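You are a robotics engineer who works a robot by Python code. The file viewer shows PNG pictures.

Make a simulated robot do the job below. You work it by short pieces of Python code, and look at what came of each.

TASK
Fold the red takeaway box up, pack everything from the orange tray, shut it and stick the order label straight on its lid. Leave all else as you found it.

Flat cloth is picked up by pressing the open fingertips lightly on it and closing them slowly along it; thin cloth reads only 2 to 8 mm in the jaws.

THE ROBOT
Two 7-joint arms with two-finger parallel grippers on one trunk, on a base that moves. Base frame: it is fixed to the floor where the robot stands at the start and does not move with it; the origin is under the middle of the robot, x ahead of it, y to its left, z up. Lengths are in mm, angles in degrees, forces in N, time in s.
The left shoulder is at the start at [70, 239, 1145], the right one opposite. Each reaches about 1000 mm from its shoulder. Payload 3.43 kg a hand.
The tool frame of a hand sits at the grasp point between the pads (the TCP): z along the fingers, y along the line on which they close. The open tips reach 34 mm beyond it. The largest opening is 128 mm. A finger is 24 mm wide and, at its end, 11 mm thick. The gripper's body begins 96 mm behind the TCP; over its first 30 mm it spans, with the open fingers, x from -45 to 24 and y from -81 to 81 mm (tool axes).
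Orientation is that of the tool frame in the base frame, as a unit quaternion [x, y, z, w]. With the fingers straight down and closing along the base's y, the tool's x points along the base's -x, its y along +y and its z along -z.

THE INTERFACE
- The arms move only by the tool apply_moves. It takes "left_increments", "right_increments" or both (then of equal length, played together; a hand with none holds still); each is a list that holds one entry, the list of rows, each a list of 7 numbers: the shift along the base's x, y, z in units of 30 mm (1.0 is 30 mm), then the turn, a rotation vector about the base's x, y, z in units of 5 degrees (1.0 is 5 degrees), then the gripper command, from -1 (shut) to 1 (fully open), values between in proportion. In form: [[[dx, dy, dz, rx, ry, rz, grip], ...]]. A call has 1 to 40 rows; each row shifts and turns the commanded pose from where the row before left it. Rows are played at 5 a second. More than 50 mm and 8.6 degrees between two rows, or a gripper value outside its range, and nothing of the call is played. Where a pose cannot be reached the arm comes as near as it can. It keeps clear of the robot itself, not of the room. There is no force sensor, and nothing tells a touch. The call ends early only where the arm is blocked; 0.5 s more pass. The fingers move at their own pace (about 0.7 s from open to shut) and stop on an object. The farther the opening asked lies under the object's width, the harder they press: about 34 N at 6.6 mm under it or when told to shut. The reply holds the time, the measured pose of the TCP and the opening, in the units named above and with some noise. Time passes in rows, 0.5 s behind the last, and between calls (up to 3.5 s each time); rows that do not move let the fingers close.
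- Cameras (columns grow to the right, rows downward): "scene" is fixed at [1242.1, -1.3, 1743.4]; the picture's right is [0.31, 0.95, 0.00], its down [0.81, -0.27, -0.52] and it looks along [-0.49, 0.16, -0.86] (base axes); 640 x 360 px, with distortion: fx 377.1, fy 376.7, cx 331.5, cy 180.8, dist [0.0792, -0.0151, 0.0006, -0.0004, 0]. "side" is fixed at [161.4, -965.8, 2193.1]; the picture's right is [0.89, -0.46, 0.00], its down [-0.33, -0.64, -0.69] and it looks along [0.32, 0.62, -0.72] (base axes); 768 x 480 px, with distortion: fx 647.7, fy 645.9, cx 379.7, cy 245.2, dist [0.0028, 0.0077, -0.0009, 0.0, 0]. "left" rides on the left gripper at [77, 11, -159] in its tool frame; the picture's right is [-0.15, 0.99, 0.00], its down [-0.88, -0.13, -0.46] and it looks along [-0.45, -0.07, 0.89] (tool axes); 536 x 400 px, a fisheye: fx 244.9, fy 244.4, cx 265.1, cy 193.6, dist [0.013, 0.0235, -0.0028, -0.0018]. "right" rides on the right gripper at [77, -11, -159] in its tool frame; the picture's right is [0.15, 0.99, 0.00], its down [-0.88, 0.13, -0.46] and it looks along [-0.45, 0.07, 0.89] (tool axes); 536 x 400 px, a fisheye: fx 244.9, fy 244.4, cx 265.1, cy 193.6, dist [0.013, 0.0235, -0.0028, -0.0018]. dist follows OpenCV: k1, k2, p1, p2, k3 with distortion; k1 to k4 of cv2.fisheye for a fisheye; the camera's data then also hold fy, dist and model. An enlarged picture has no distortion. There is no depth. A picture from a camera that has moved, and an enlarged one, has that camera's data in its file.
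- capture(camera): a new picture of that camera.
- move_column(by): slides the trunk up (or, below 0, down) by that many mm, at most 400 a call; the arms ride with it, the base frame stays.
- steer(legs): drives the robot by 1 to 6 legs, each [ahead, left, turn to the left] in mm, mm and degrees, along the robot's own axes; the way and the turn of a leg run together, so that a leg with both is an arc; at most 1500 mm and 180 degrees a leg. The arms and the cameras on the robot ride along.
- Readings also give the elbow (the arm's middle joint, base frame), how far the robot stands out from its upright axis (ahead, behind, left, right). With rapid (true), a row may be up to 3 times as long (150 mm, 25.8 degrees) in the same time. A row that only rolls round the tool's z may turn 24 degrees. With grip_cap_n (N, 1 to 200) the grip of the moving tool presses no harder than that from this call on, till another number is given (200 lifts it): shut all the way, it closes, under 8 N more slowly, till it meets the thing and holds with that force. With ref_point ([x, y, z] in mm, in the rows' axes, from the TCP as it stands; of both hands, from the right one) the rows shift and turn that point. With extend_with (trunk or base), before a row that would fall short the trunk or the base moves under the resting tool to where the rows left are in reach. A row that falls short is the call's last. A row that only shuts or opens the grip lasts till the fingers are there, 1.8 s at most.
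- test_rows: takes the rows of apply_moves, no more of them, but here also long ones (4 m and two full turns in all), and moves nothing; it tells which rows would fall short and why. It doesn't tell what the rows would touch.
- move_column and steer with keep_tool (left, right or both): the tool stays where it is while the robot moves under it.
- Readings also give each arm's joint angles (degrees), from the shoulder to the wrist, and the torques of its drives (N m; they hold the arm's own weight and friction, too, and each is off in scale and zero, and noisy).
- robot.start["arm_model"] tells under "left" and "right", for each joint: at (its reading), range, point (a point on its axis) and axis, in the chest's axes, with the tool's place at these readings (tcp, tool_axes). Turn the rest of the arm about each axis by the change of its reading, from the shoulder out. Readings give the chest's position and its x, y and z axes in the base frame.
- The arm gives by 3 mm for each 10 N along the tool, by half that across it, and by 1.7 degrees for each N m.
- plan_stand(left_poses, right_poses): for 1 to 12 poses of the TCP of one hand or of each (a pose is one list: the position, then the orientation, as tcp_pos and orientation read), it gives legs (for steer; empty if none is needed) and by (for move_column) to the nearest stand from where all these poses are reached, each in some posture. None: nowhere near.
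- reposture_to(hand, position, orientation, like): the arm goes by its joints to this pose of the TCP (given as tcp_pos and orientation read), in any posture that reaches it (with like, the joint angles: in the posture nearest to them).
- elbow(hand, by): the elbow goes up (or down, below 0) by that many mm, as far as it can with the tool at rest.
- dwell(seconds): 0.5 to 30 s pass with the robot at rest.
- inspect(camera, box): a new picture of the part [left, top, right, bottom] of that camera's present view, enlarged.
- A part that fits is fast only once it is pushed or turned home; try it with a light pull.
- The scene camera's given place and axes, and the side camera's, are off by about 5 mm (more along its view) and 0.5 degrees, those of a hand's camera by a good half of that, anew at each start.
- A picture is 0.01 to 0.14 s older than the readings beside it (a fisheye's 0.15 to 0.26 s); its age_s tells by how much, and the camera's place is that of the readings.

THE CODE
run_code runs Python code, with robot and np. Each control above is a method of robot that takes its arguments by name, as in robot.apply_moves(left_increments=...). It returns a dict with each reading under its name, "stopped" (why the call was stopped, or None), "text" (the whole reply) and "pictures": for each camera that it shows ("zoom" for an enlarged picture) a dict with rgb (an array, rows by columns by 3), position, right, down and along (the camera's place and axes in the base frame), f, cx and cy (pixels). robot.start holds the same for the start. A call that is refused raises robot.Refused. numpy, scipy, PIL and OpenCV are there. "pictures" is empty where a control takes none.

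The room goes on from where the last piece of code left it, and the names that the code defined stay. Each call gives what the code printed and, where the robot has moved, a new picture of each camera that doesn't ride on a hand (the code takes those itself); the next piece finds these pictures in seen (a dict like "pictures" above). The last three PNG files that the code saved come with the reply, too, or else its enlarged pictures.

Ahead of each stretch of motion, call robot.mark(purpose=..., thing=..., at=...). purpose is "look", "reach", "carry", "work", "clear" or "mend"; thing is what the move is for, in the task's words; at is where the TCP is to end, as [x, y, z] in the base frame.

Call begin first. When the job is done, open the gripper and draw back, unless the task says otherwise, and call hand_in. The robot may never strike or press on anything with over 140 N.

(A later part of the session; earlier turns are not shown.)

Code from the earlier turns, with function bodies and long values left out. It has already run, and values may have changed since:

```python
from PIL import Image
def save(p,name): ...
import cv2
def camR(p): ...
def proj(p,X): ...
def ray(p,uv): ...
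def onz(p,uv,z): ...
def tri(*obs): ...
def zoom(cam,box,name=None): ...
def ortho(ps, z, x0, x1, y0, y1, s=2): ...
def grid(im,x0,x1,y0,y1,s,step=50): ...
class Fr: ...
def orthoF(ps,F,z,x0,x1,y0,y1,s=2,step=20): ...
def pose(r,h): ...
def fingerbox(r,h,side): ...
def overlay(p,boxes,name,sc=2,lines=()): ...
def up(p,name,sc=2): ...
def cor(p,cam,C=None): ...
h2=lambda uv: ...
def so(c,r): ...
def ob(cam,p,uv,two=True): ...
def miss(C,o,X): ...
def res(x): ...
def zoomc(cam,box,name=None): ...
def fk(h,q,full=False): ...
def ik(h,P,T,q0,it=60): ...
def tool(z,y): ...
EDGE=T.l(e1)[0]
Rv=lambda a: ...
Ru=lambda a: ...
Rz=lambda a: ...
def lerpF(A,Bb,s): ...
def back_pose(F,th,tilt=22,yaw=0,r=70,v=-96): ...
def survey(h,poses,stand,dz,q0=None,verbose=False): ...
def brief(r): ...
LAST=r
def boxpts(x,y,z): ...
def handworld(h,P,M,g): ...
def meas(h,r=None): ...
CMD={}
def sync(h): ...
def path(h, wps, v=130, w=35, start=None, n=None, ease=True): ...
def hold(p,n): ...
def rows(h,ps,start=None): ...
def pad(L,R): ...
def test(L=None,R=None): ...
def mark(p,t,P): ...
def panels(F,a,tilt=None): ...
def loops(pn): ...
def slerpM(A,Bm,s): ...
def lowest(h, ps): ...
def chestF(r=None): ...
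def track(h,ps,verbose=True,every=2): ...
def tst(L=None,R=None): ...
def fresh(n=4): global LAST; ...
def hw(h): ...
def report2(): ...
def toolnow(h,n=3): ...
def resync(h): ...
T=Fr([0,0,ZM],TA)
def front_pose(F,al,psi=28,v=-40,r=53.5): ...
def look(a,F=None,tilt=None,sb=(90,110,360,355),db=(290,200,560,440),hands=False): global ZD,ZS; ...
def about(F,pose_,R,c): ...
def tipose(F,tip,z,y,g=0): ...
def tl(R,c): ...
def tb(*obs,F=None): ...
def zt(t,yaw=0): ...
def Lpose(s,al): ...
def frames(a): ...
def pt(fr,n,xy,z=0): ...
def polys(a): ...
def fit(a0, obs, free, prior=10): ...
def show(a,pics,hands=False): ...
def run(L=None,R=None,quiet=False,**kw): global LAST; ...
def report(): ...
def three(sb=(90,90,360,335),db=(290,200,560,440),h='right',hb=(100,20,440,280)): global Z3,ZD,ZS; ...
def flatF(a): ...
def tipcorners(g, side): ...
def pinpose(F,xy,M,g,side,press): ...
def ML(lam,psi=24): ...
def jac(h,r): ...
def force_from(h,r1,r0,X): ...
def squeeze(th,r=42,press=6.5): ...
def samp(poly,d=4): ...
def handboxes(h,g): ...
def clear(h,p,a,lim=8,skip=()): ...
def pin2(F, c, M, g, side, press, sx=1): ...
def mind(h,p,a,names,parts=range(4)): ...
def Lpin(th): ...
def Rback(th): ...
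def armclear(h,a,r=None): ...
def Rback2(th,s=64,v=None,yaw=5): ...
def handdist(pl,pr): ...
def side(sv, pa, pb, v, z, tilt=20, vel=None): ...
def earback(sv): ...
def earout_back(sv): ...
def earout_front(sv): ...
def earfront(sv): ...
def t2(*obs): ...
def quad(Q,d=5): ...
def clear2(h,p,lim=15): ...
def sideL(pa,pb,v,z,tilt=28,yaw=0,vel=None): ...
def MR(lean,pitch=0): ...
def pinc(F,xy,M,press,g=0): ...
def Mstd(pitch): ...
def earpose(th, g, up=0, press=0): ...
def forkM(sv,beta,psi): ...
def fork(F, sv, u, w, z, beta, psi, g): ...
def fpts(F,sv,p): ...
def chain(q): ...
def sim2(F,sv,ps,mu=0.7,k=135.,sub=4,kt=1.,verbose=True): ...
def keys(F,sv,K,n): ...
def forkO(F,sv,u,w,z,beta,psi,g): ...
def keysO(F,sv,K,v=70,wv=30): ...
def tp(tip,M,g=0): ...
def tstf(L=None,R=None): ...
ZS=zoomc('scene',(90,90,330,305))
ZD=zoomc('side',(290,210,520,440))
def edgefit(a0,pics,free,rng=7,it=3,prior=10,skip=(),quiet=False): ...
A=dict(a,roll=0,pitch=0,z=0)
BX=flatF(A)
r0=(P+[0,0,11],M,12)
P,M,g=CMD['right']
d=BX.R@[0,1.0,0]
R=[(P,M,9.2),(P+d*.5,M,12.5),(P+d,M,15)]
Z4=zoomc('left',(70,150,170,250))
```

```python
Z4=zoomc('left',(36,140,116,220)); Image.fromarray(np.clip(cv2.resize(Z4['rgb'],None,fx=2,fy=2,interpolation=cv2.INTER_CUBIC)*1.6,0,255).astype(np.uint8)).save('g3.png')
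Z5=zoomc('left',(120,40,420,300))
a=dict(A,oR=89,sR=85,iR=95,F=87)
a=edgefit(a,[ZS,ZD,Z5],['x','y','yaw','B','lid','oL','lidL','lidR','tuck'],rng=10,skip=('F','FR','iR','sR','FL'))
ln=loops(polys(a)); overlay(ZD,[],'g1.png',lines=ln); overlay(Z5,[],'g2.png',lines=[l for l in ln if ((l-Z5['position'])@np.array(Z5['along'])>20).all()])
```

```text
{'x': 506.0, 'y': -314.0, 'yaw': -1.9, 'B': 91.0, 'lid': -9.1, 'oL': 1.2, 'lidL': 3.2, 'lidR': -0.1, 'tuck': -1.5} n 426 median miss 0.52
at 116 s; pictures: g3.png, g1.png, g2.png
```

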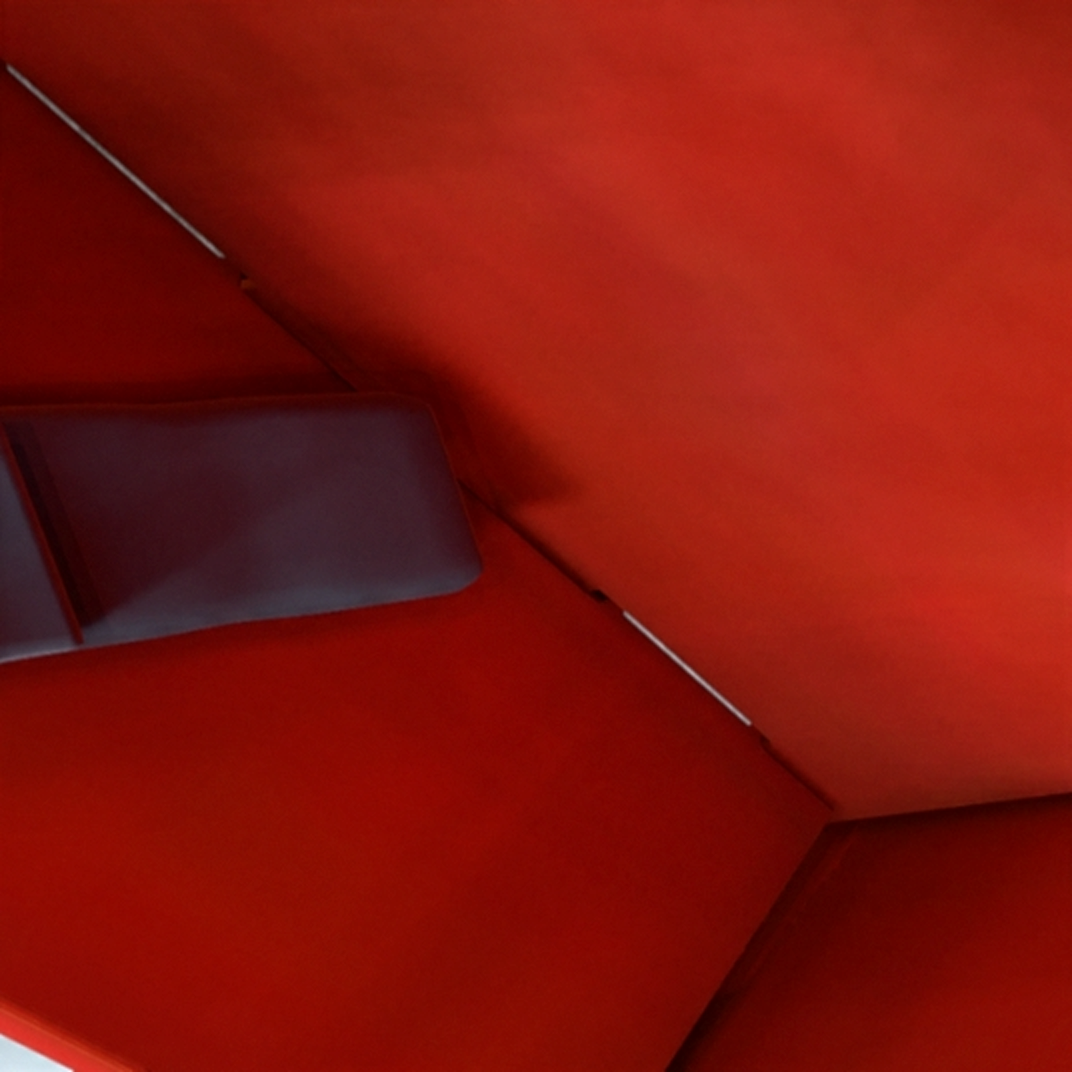

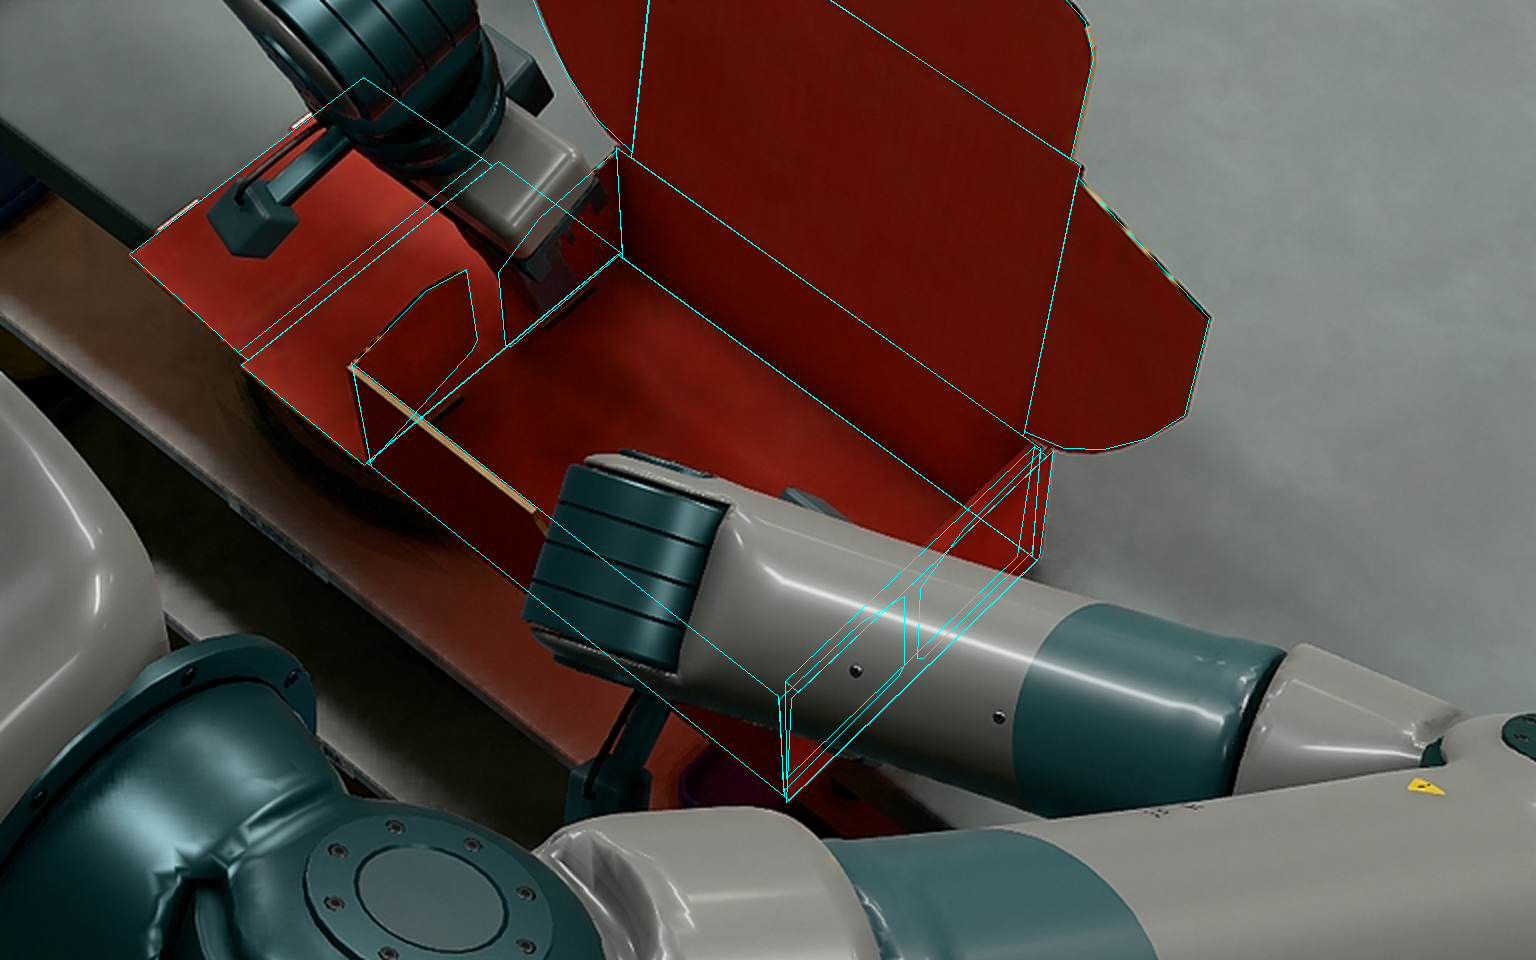

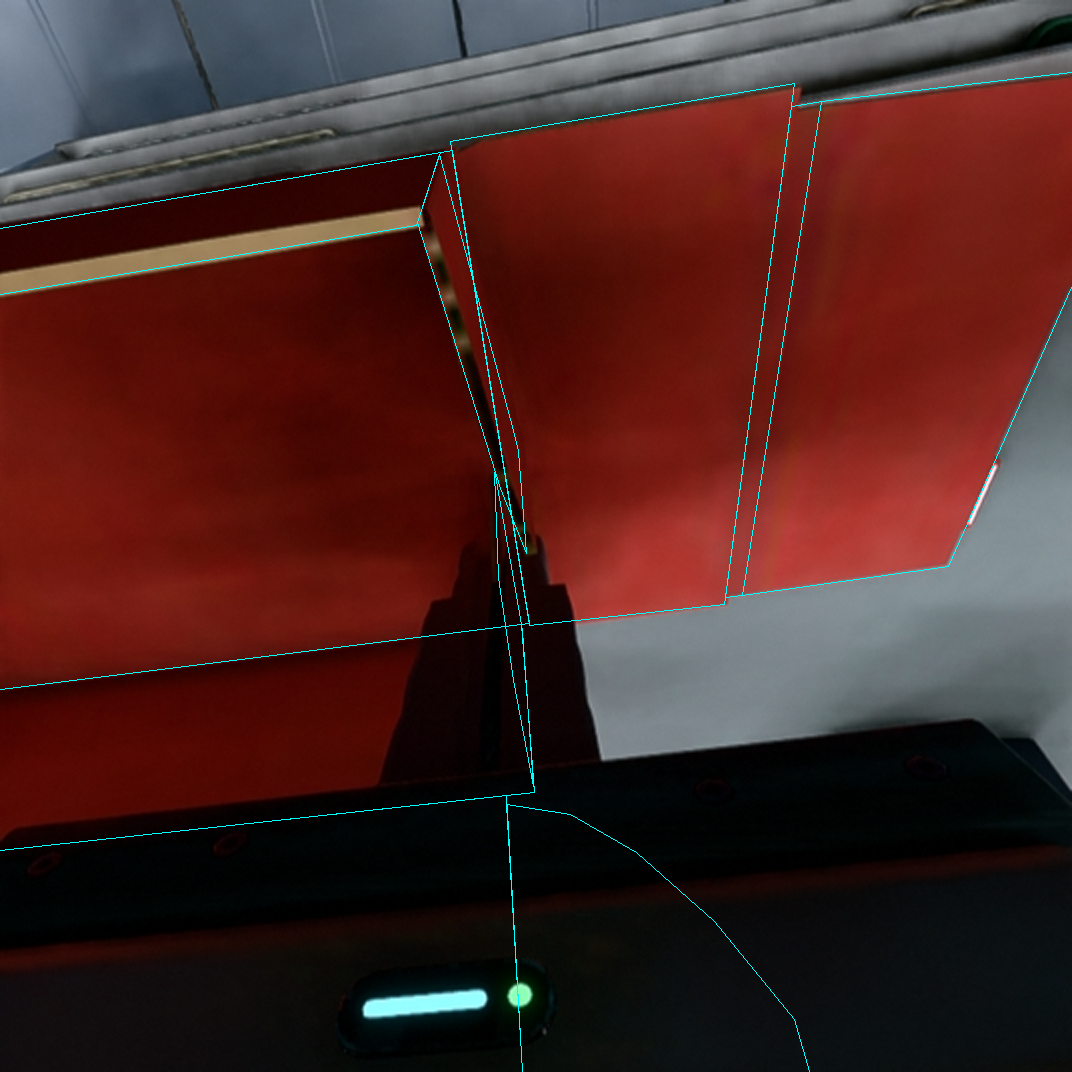

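```python
A=dict(a,F=86,B=89.5); BX=flatF(A)
Pr,Mr,_=toolnow('right'); print('R now',BX.l(Pr+Mr@[11,0,33]))
def toppose(F,sv,u,z,psi,g=0,w=3.2): return forkO(F,sv,u,w-g/2,z,90,psi,g)
resync('right')
RP=path('right',[toppose(BX,-1,-7,20,57,27),toppose(BX,-1,2,70,64,27),toppose(BX,-1,8,93,68,22),toppose(BX,-1,11,92,70,0)+(40,)],v=130)+path('right',[toppose(BX,-1,12,80,70)+(45,),toppose(BX,-1,12,70.5,70)+(25,)],start=toppose(BX,-1,11,92,70,0),ease=False)
for p in RP: print(BX.l(p[0]+p[1]@[11,0,33]),round(p[2]),clear('right',p,A,5))
print(tstf(R=RP))
KLL=[(-67,-104,-20,15,24,0),(-67,-104,2,15,24,0),(-64,-102,17,15,26,3),(-52,-95,28,15,32,18),(-30,-80,39,15,38,34),(-6,-58,48,15,43,46),(-5,-28,55,16,48,56),(-5,-4,57,24,52,62),(-5,-4,56,45,55,66),(-5,-4,56,70,56,64),(-5,-4,48,88,56,53),(-6,-4,33,91,56,43),(-7,-5.5,17,92,56,40)]
LIFTL=keysO(BX,1,KLL,v=65,wv=26); stL=forkO(BX,1,*KLL[0]); preL=forkO(BX,1,-94,-108,-22,15,24,0)
P0,M0,_=CMD['left']; Ms=stL[1]; t0=BX.l(P0+34*M0[:,2]); print(t0)
l0=(P0+[0,0,4],M0,16); l1=tp(t0+[-8,1,45],slerpM(M0,Ms,.02),18); l2=tp([8,140,102],slerpM(M0,Ms,.1),14); l3=tp([-15,190,90],slerpM(M0,Ms,.3),0); l4=tp([-62,238,42],slerpM(M0,Ms,.65)); l5=tp([-98,246,8],slerpM(M0,Ms,.9))
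GOL=[l0]+path('left',[l1,l2,l3,l4,l5,preL],v=170,w=38,start=l0)
print(len(GOL),len(LIFTL),tstf(L=GOL+[stL]+LIFTL))
for i,p in enumerate(GOL+[stL]): print(i,BX.l(p[0]+34*p[1][:,2]),clear('left',p,A,10),clear2('left',p))
print([(i,clear('left',p,A,6,skip=('oL','sL','iL','FL','BL'))) for i,p in enumerate(LIFTL) if clear('left',p,A,6,skip=('oL','sL','iL','FL','BL'))], handdist(LIFTL[-1],RP[-1]))
track('left',GOL+[stL]+LIFTL,every=4)
```

```text
R now [ -11.8 -119.1    7.9]
[  -7.9 -119.9   17.3] 24 
[  -3.5 -120.2   36.9] 27 
[  -0.5 -120.1   57. ] 27 
[   3.7 -120.    78.3] 26 
[   8.8 -120.    93. ] 16 
[  11. -120.   92.] 0 
[  11.8 -120.    84.1] 0 tip-/oR 3, tip+/sR 3, tip-/sR 3, tip+/iR 3, tip-/iR 3
[  12.  -120.    78.2] 0 tip+/oR 3, tip-/oR -2, tip+/sR -3, tip-/sR -2, tip+/iR -3, tip-/iR 1
[  12.  -120.    73.6] 0 tip+/BR 4, tip-/BR 4, tip+/oR 3, tip-/oR -5, tip+/sR -3, tip-/sR -6, tip+/iR -3, tip-/iR 1
[  12.  -120.    70.5] 0 tip+/BR 1, tip-/BR 1, tip+/oR 3, tip-/oR -6, tip+/sR -3, tip-/sR -6, tip+/iR -3, tip-/iR 1
every row is in reach
[ 26.9 119.9  21.8]
15 32 every row is in reach
0 [ 26.9 119.9  25.8] tip+/FL 10, fing+/FL 7, tip+/BL 6, tip-/BL 7, fing+/BL 6, fing-/BL 7 
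1 [ 24.5 119.5  43.1] tip+/BL 6, tip-/BL 8 
2 [ 17.  122.4  75.2] tip-/BL 8 
3 [  8.2 139.6 102. ]  
4 [ -1.  161.   99.4]  
5 [-11.1 183.9  92.5]  
6 [-22.3 199.6  84.6]  
7 [-33.4 214.   73.4]  
8 [-44.8 226.5  60.3]  
9 [-56.7 235.5  47.1]  
10 [-70.4 240.7  35.8]  
11 [-86.5 244.7  25.6]  
12 [-97.2 246.3  13.2]  
13 [-94.5 243.6  -6.3]  
14 [-88.6 240.5 -19.5]  
15 [-61.6 236.5 -17.5] tip-/iL 4, tip+/table -23, tip-/table -13 
[(0, 'tip+/table -17, tip-/table -7'), (1, 'tip+/table -4, tip-/table 6')] (96, 'house', 'house')
0 [  79.   37. -113.  119.   48.  -69.   93.] elbow [418.5 470.5 -78.8] wrist [ 459.7  161.3 -209.4] 0 25
4 [ 71.  55. -98. 134.  40. -68.  95.] elbow [320.1 572.9 -89.7] wrist [ 399.8  250.7 -154.4] 0 10
8 [ 32.  75. -80. 132.  -7. -33. 124.] elbow [ 147.   644.2 -115.8] wrist [ 295.8  379.1 -264.1] 0 12
12 [-37.  34.   0. 116. -66.  13. 161.] elbow [-118.6  480.7 -302.7] wrist [ 194.6  414.2 -411.4] 0 11
16 [-30.  26.  -1. 105. -38.  20. 133.] elbow [ -95.7  424.8 -351.3] wrist [ 217.5  394.5 -475.2] 0 36
20 [-27.  41. -10. 111. -20.  12. 125.] elbow [ -56.   513.8 -306.1] wrist [ 244.   410.2 -422.9] 0 33
24 [-15.  53. -24. 112.  -4.  10. 120.] elbow [  28.2  573.1 -266.5] wrist [ 302.   415.1 -386.8] 0 32
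28 [  1.  59. -41. 113.   7.   7. 115.] elbow [  96.8  594.2 -238.6] wrist [ 342.8  396.2 -359.5] 0 31
32 [ 23.  63. -63. 120.  14.  -7. 108.] elbow [ 165.7  606.4 -197.8] wrist [ 364.6  355.5 -306.7] 0 24
36 [ 37.  60. -73. 129.  23. -36.  95.] elbow [ 218.9  595.8 -182.5] wrist [ 372.   301.  -245.8] 0 15
40 [ 43.  51. -75. 133.  23. -66.  88.] elbow [ 272.8  551.4 -208.7] wrist [ 372.4  228.3 -211.6] 0 11
44 [ 47.  40. -81. 132.  19. -91.  83.] elbow [ 325.4  488.3 -233.3] wrist [ 369.6  153.6 -215.1] 0 12
at 116 s; pictures: scene, side
```

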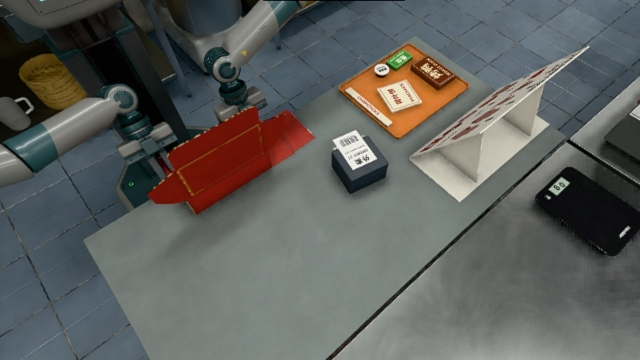

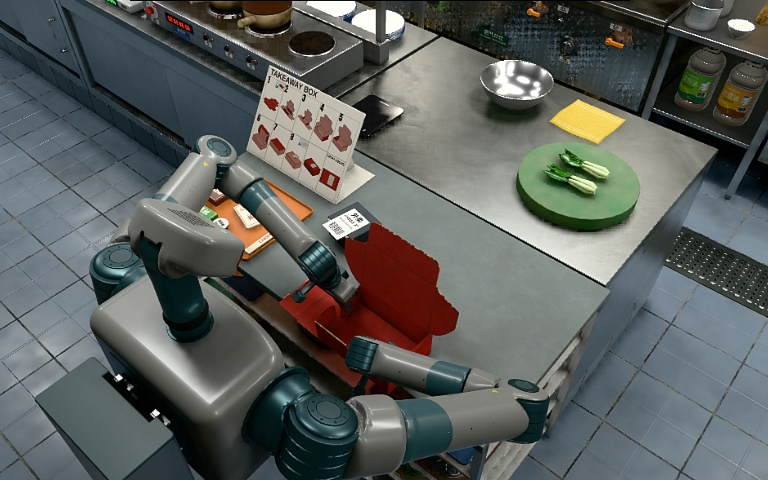

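```python
RP=path('right',[toppose(BX,-1,-7,22,57,28),toppose(BX,-1,2,70,64,28),toppose(BX,-1,8,91,68,28)],v=130,ease=False)
RP+=[toppose(BX,-1,10,93,69.5,0),toppose(BX,-1,11.5,89,70,0),toppose(BX,-1,12,83,70),toppose(BX,-1,12,78,70),toppose(BX,-1,12,74,70),toppose(BX,-1,12,71.5,70)]
mark('work','top of the right side wall of the red box',RP[-1][0])
run(R=RP)
robot.capture(camera='right')
three((130,100,300,270),(310,260,460,420),'right',(160,60,400,280))
Z4=zoomc('left',(36,140,116,220)); Image.fromarray(np.clip(cv2.resize(Z4['rgb'],None,fx=2,fy=2,interpolation=cv2.INTER_CUBIC)*1.6,0,255).astype(np.uint8)).save('g1.png')
Pr,Mr,_=toolnow('right'); print('R tip',BX.l(Pr+Mr@[11,0,33]))
```

```text
t 117.8
left box [ 17.6 119.3  57.2] err [ 1.2 -0.5  3. ] rot [ 0.1 -0.7 -0.1] gap 2.3 q [82, 35, -117, 119, 47, -67, 97] tq [20.33, -0.81, 5.21, 2.69, 0.88, 0.68, -0.01]
right box [   9.6 -121.1  115.2] err [-1.4 -1.1  8.9] rot [-0.1 -0.2  0.1] gap 0.0 q [72, 29, -96, 123, -132, 90, -82] tq [15.36, 2.59, 2.65, -0.03, 0.34, 0.14, 0.07]
R tip [  12.2 -120.4   79.4]
at 118 s; pictures: scene, side, g2.png, g3.png, g1.png
```

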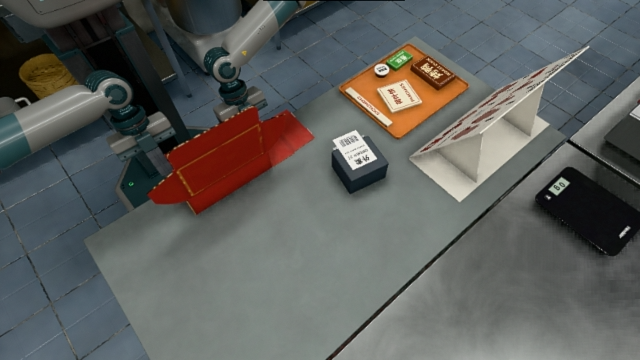

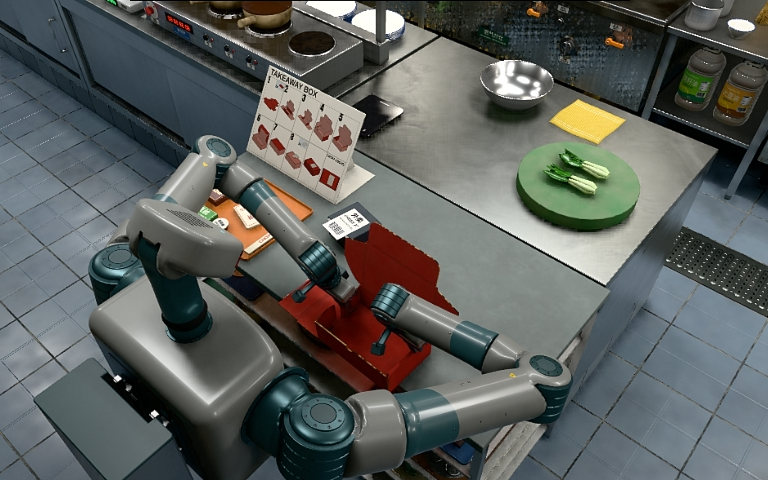

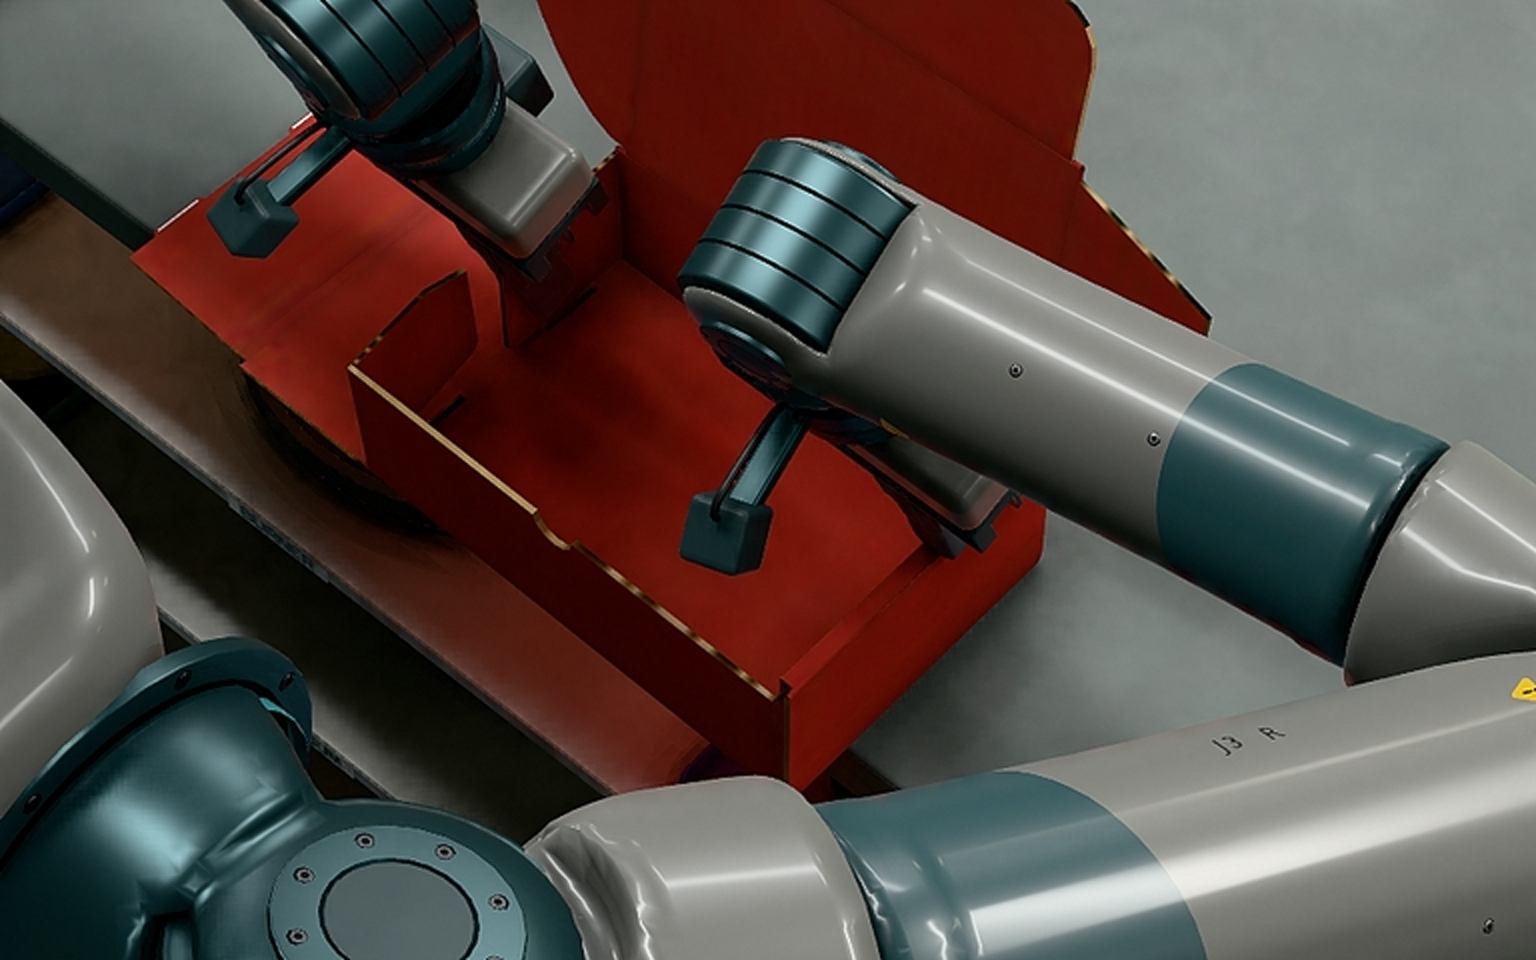

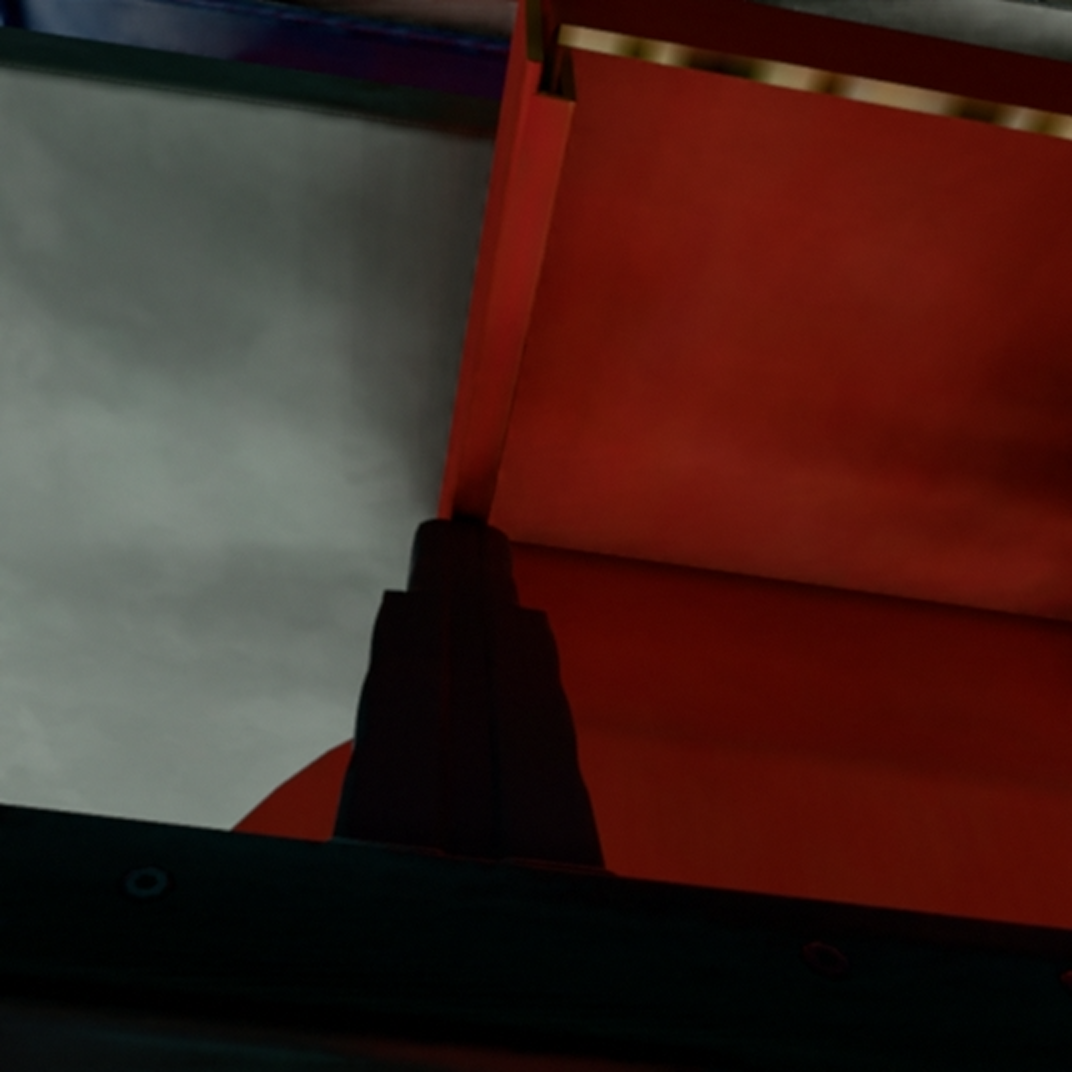

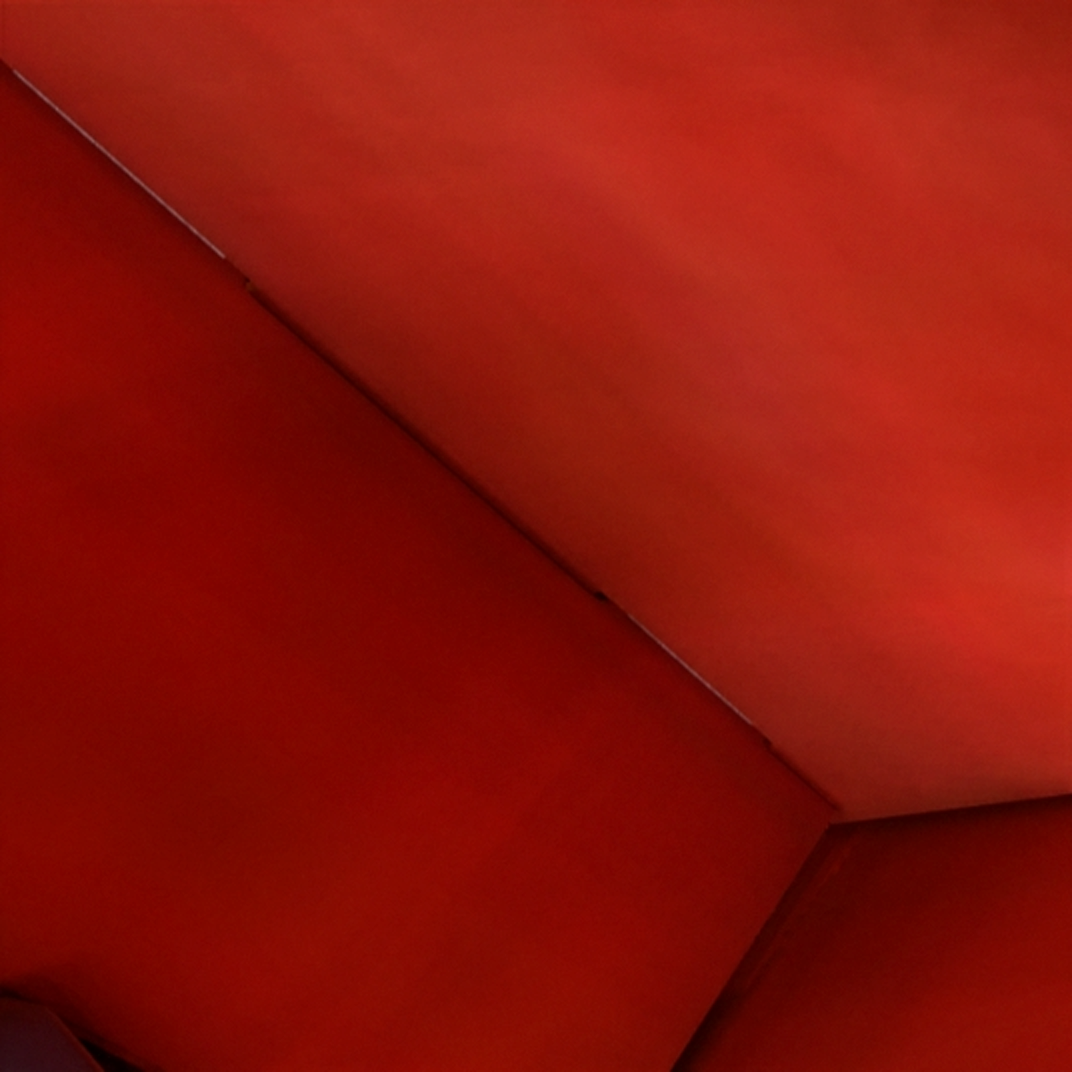

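```python
P0,M0,_=CMD['left']; l0=(P0+[0,0,1.5],M0,17)
GOL=[l0]+path('left',[l1,l2,l3,l4,l5,preL],v=170,w=38,start=l0)
mark('reach','left side wall of the red box',preL[0])
run(L=GOL)
robot.capture(camera='left')
ZS=zoomc('scene',(130,90,330,270)); ZD=zoomc('side',(260,210,480,420)); Z3=zoomc('left',(130,60,410,300)); Z4=zoomc('right',(250,40,536,300))
a=edgefit(dict(A,B=88,BL=85),[ZS,ZD],['x','y','yaw','B','lid','oL','lidL','lidR','tuck'],rng=12,skip=('F','FR','iR','sR','FL'))
show(a,[ZD,Z3,Z4]); report2()
```

```text
t 123.3
left box [-119.9  253.8  -13. ] err [-0.2 -0.   2.9] rot [ 0.1 -0.3 -0.4] gap 0.0 q [-32, 32, -8, 104, -7, 20, 105] tq [-1.58, 10.0, 3.24, 7.48, 0.31, 0.92, 0.07]
right box [   9.8 -121.3  115.1] err [-1.3 -1.3  8.8] rot [-0.1 -0.2  0.1] gap 0.0 q [72, 29, -96, 122, -132, 89, -82] tq [15.5, 1.66, 2.89, -0.14, 0.36, 0.15, 0.06]
{'x': 506.0, 'y': -314.0, 'yaw': -1.7, 'B': 91.1, 'lid': -9.1, 'oL': 1.0, 'lidL': 1.4, 'lidR': -0.5, 'tuck': -1.4} n 459 median miss 0.48
left settled [-120.7  253.9  -13.1] err [-1.1  0.   2.9] rot [ 0.  -0.3 -0.3]
right settled [  11.3 -120.6  114.1] err [ 0.2 -0.6  7.8] rot [ 0.2 -0.3  0.3]
at 123 s; pictures: scene, side, g1.png, g2.png, g3.png
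```

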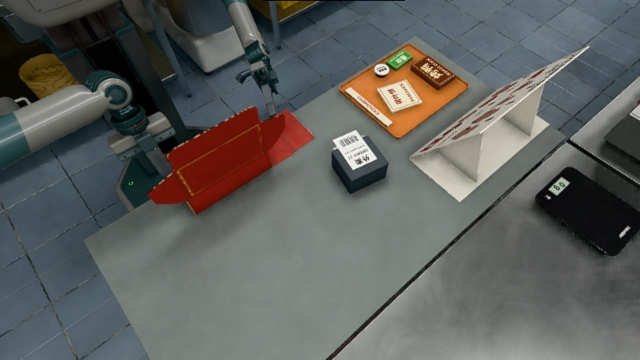

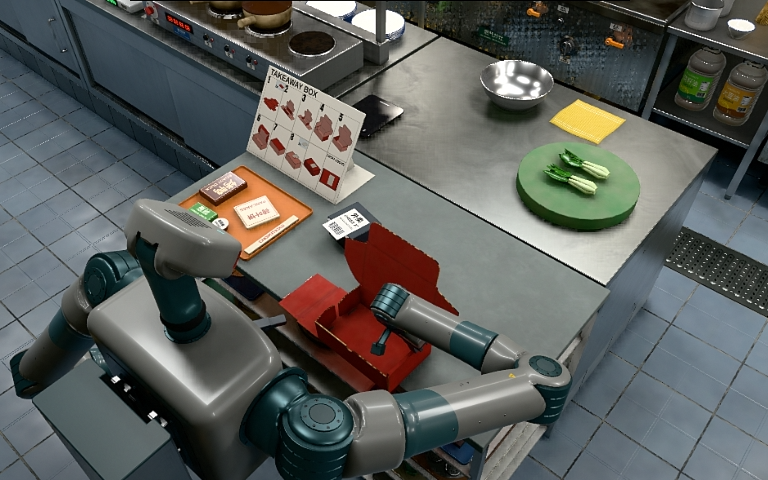

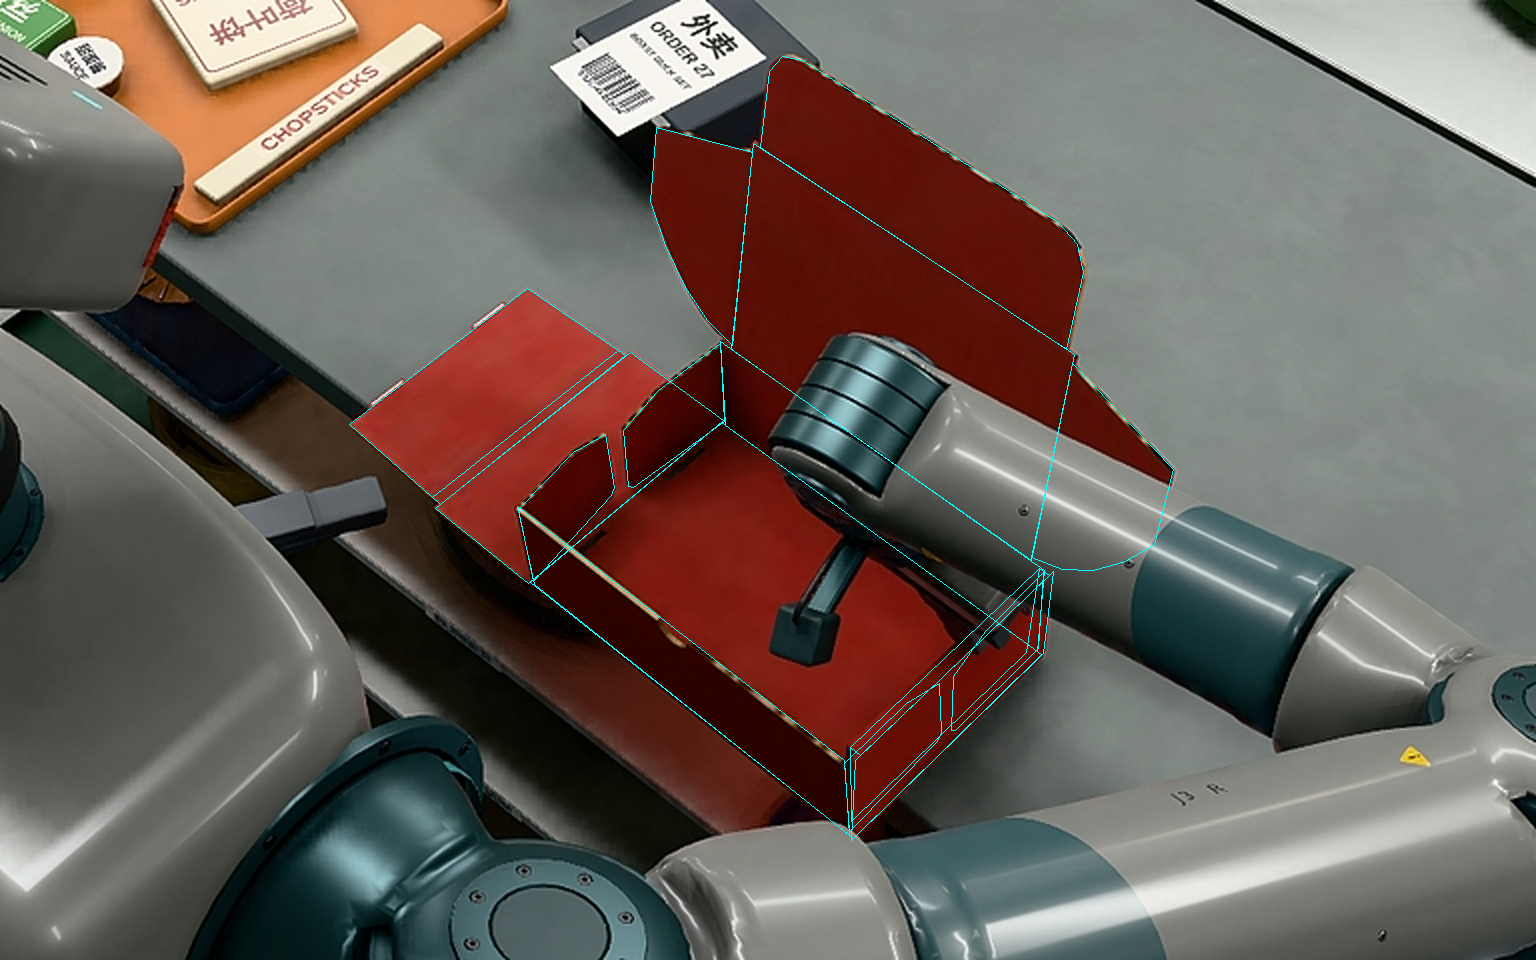

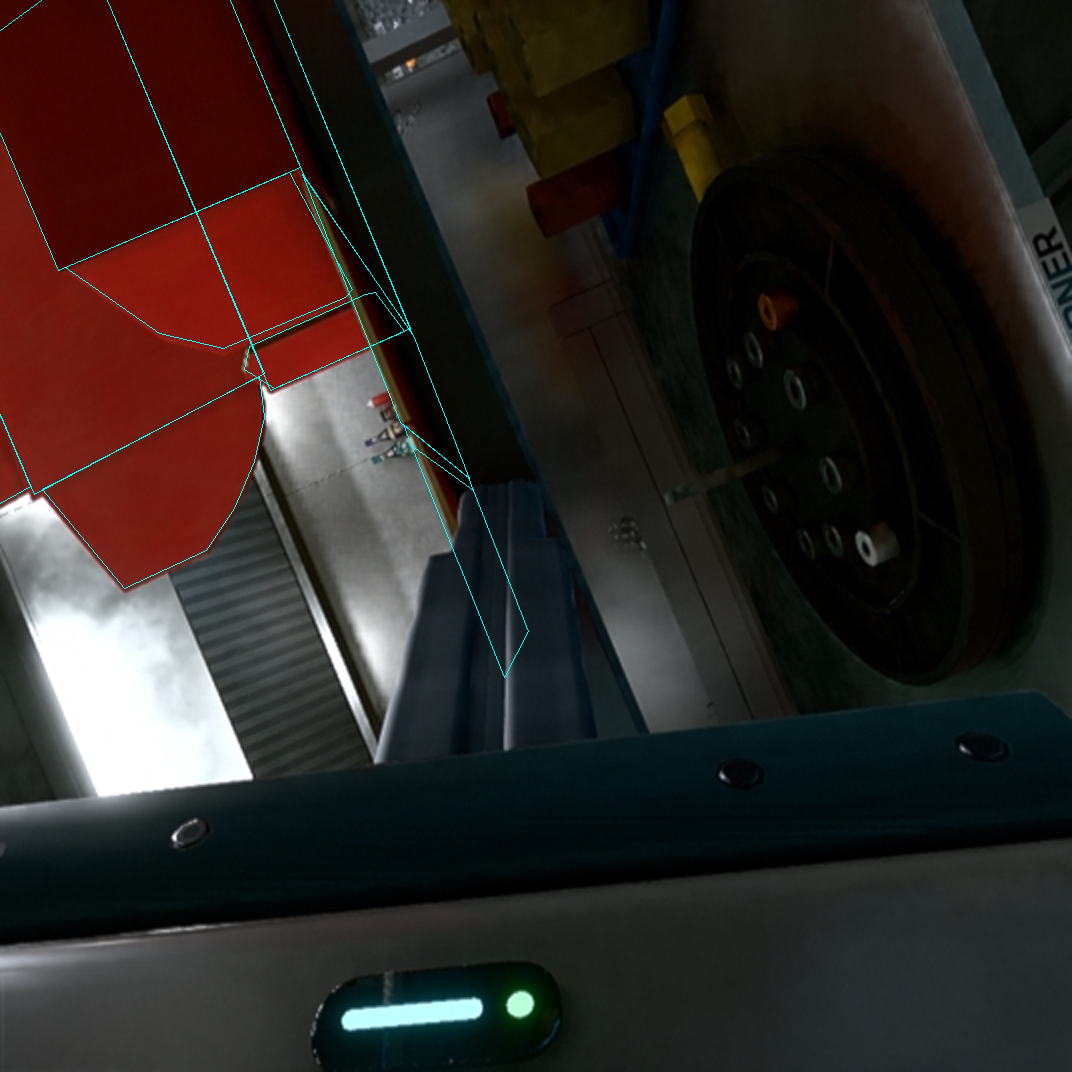

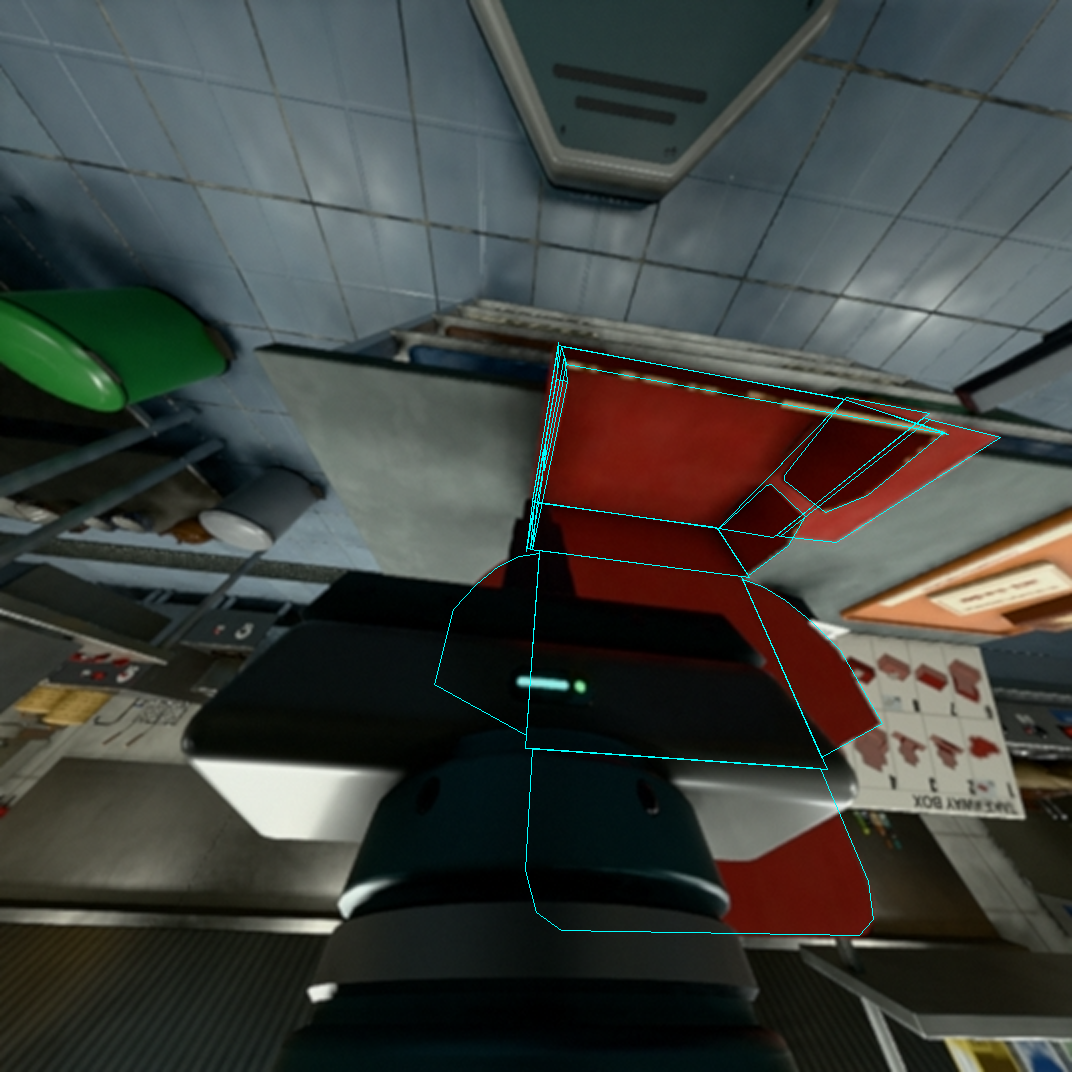

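```python
TRS=[zoomc('scene',(338,45,472,130)) for i in range(2)]; TRD=[zoomc('side',(172,160,316,262)) for i in range(2)]
A=dict(a); BX=flatF(A); resync('left')
print('table edge u at v=240:',(EDGE-T.l(BX.w([0,240,0]))[0]))
KLL[0]=(-68,-104,-20,15,24,0); KLL[1]=(-68,-104,3,15,24,0); KLL[2]=(-65,-102,18,15,26,3)
stL=forkO(BX,1,*KLL[0]); L=path('left',[stL],v=60,ease=False)+keysO(BX,1,KLL,v=65,wv=26)
print(len(L),tstf(L=L))
mark('work','left side wall of the red box',L[-1][0])
run(L=L)
robot.capture(camera='left')
three((130,100,300,270),(280,210,440,380),'left',(140,60,380,280))
Z4=zoomc('right',(330,130,470,260)); up(Z4,'g1.png')
```

```text
table edge u at v=240: -53.91403933808385
35 every row is in reach
t 131.3
left box [-16.4 105.9  48.6] err [-0.  -1.7 -1.2] rot [ 0.4 -0.1 -0.1] gap 40.1 q [62, 37, -105, 128, 18, -87, 98] tq [19.7, 2.16, 6.17, 4.87, -0.39, 0.31, 0.09]
right box [  10.  -121.7  113.9] err [-0.7 -1.6  7.6] rot [-0.2 -0.4  0.1] gap 0.0 q [71, 29, -96, 123, -132, 89, -82] tq [15.38, 0.5, 2.72, 1.22, 0.96, -0.16, 0.14]
at 131 s; pictures: scene, side, g2.png, g3.png, g1.png
```

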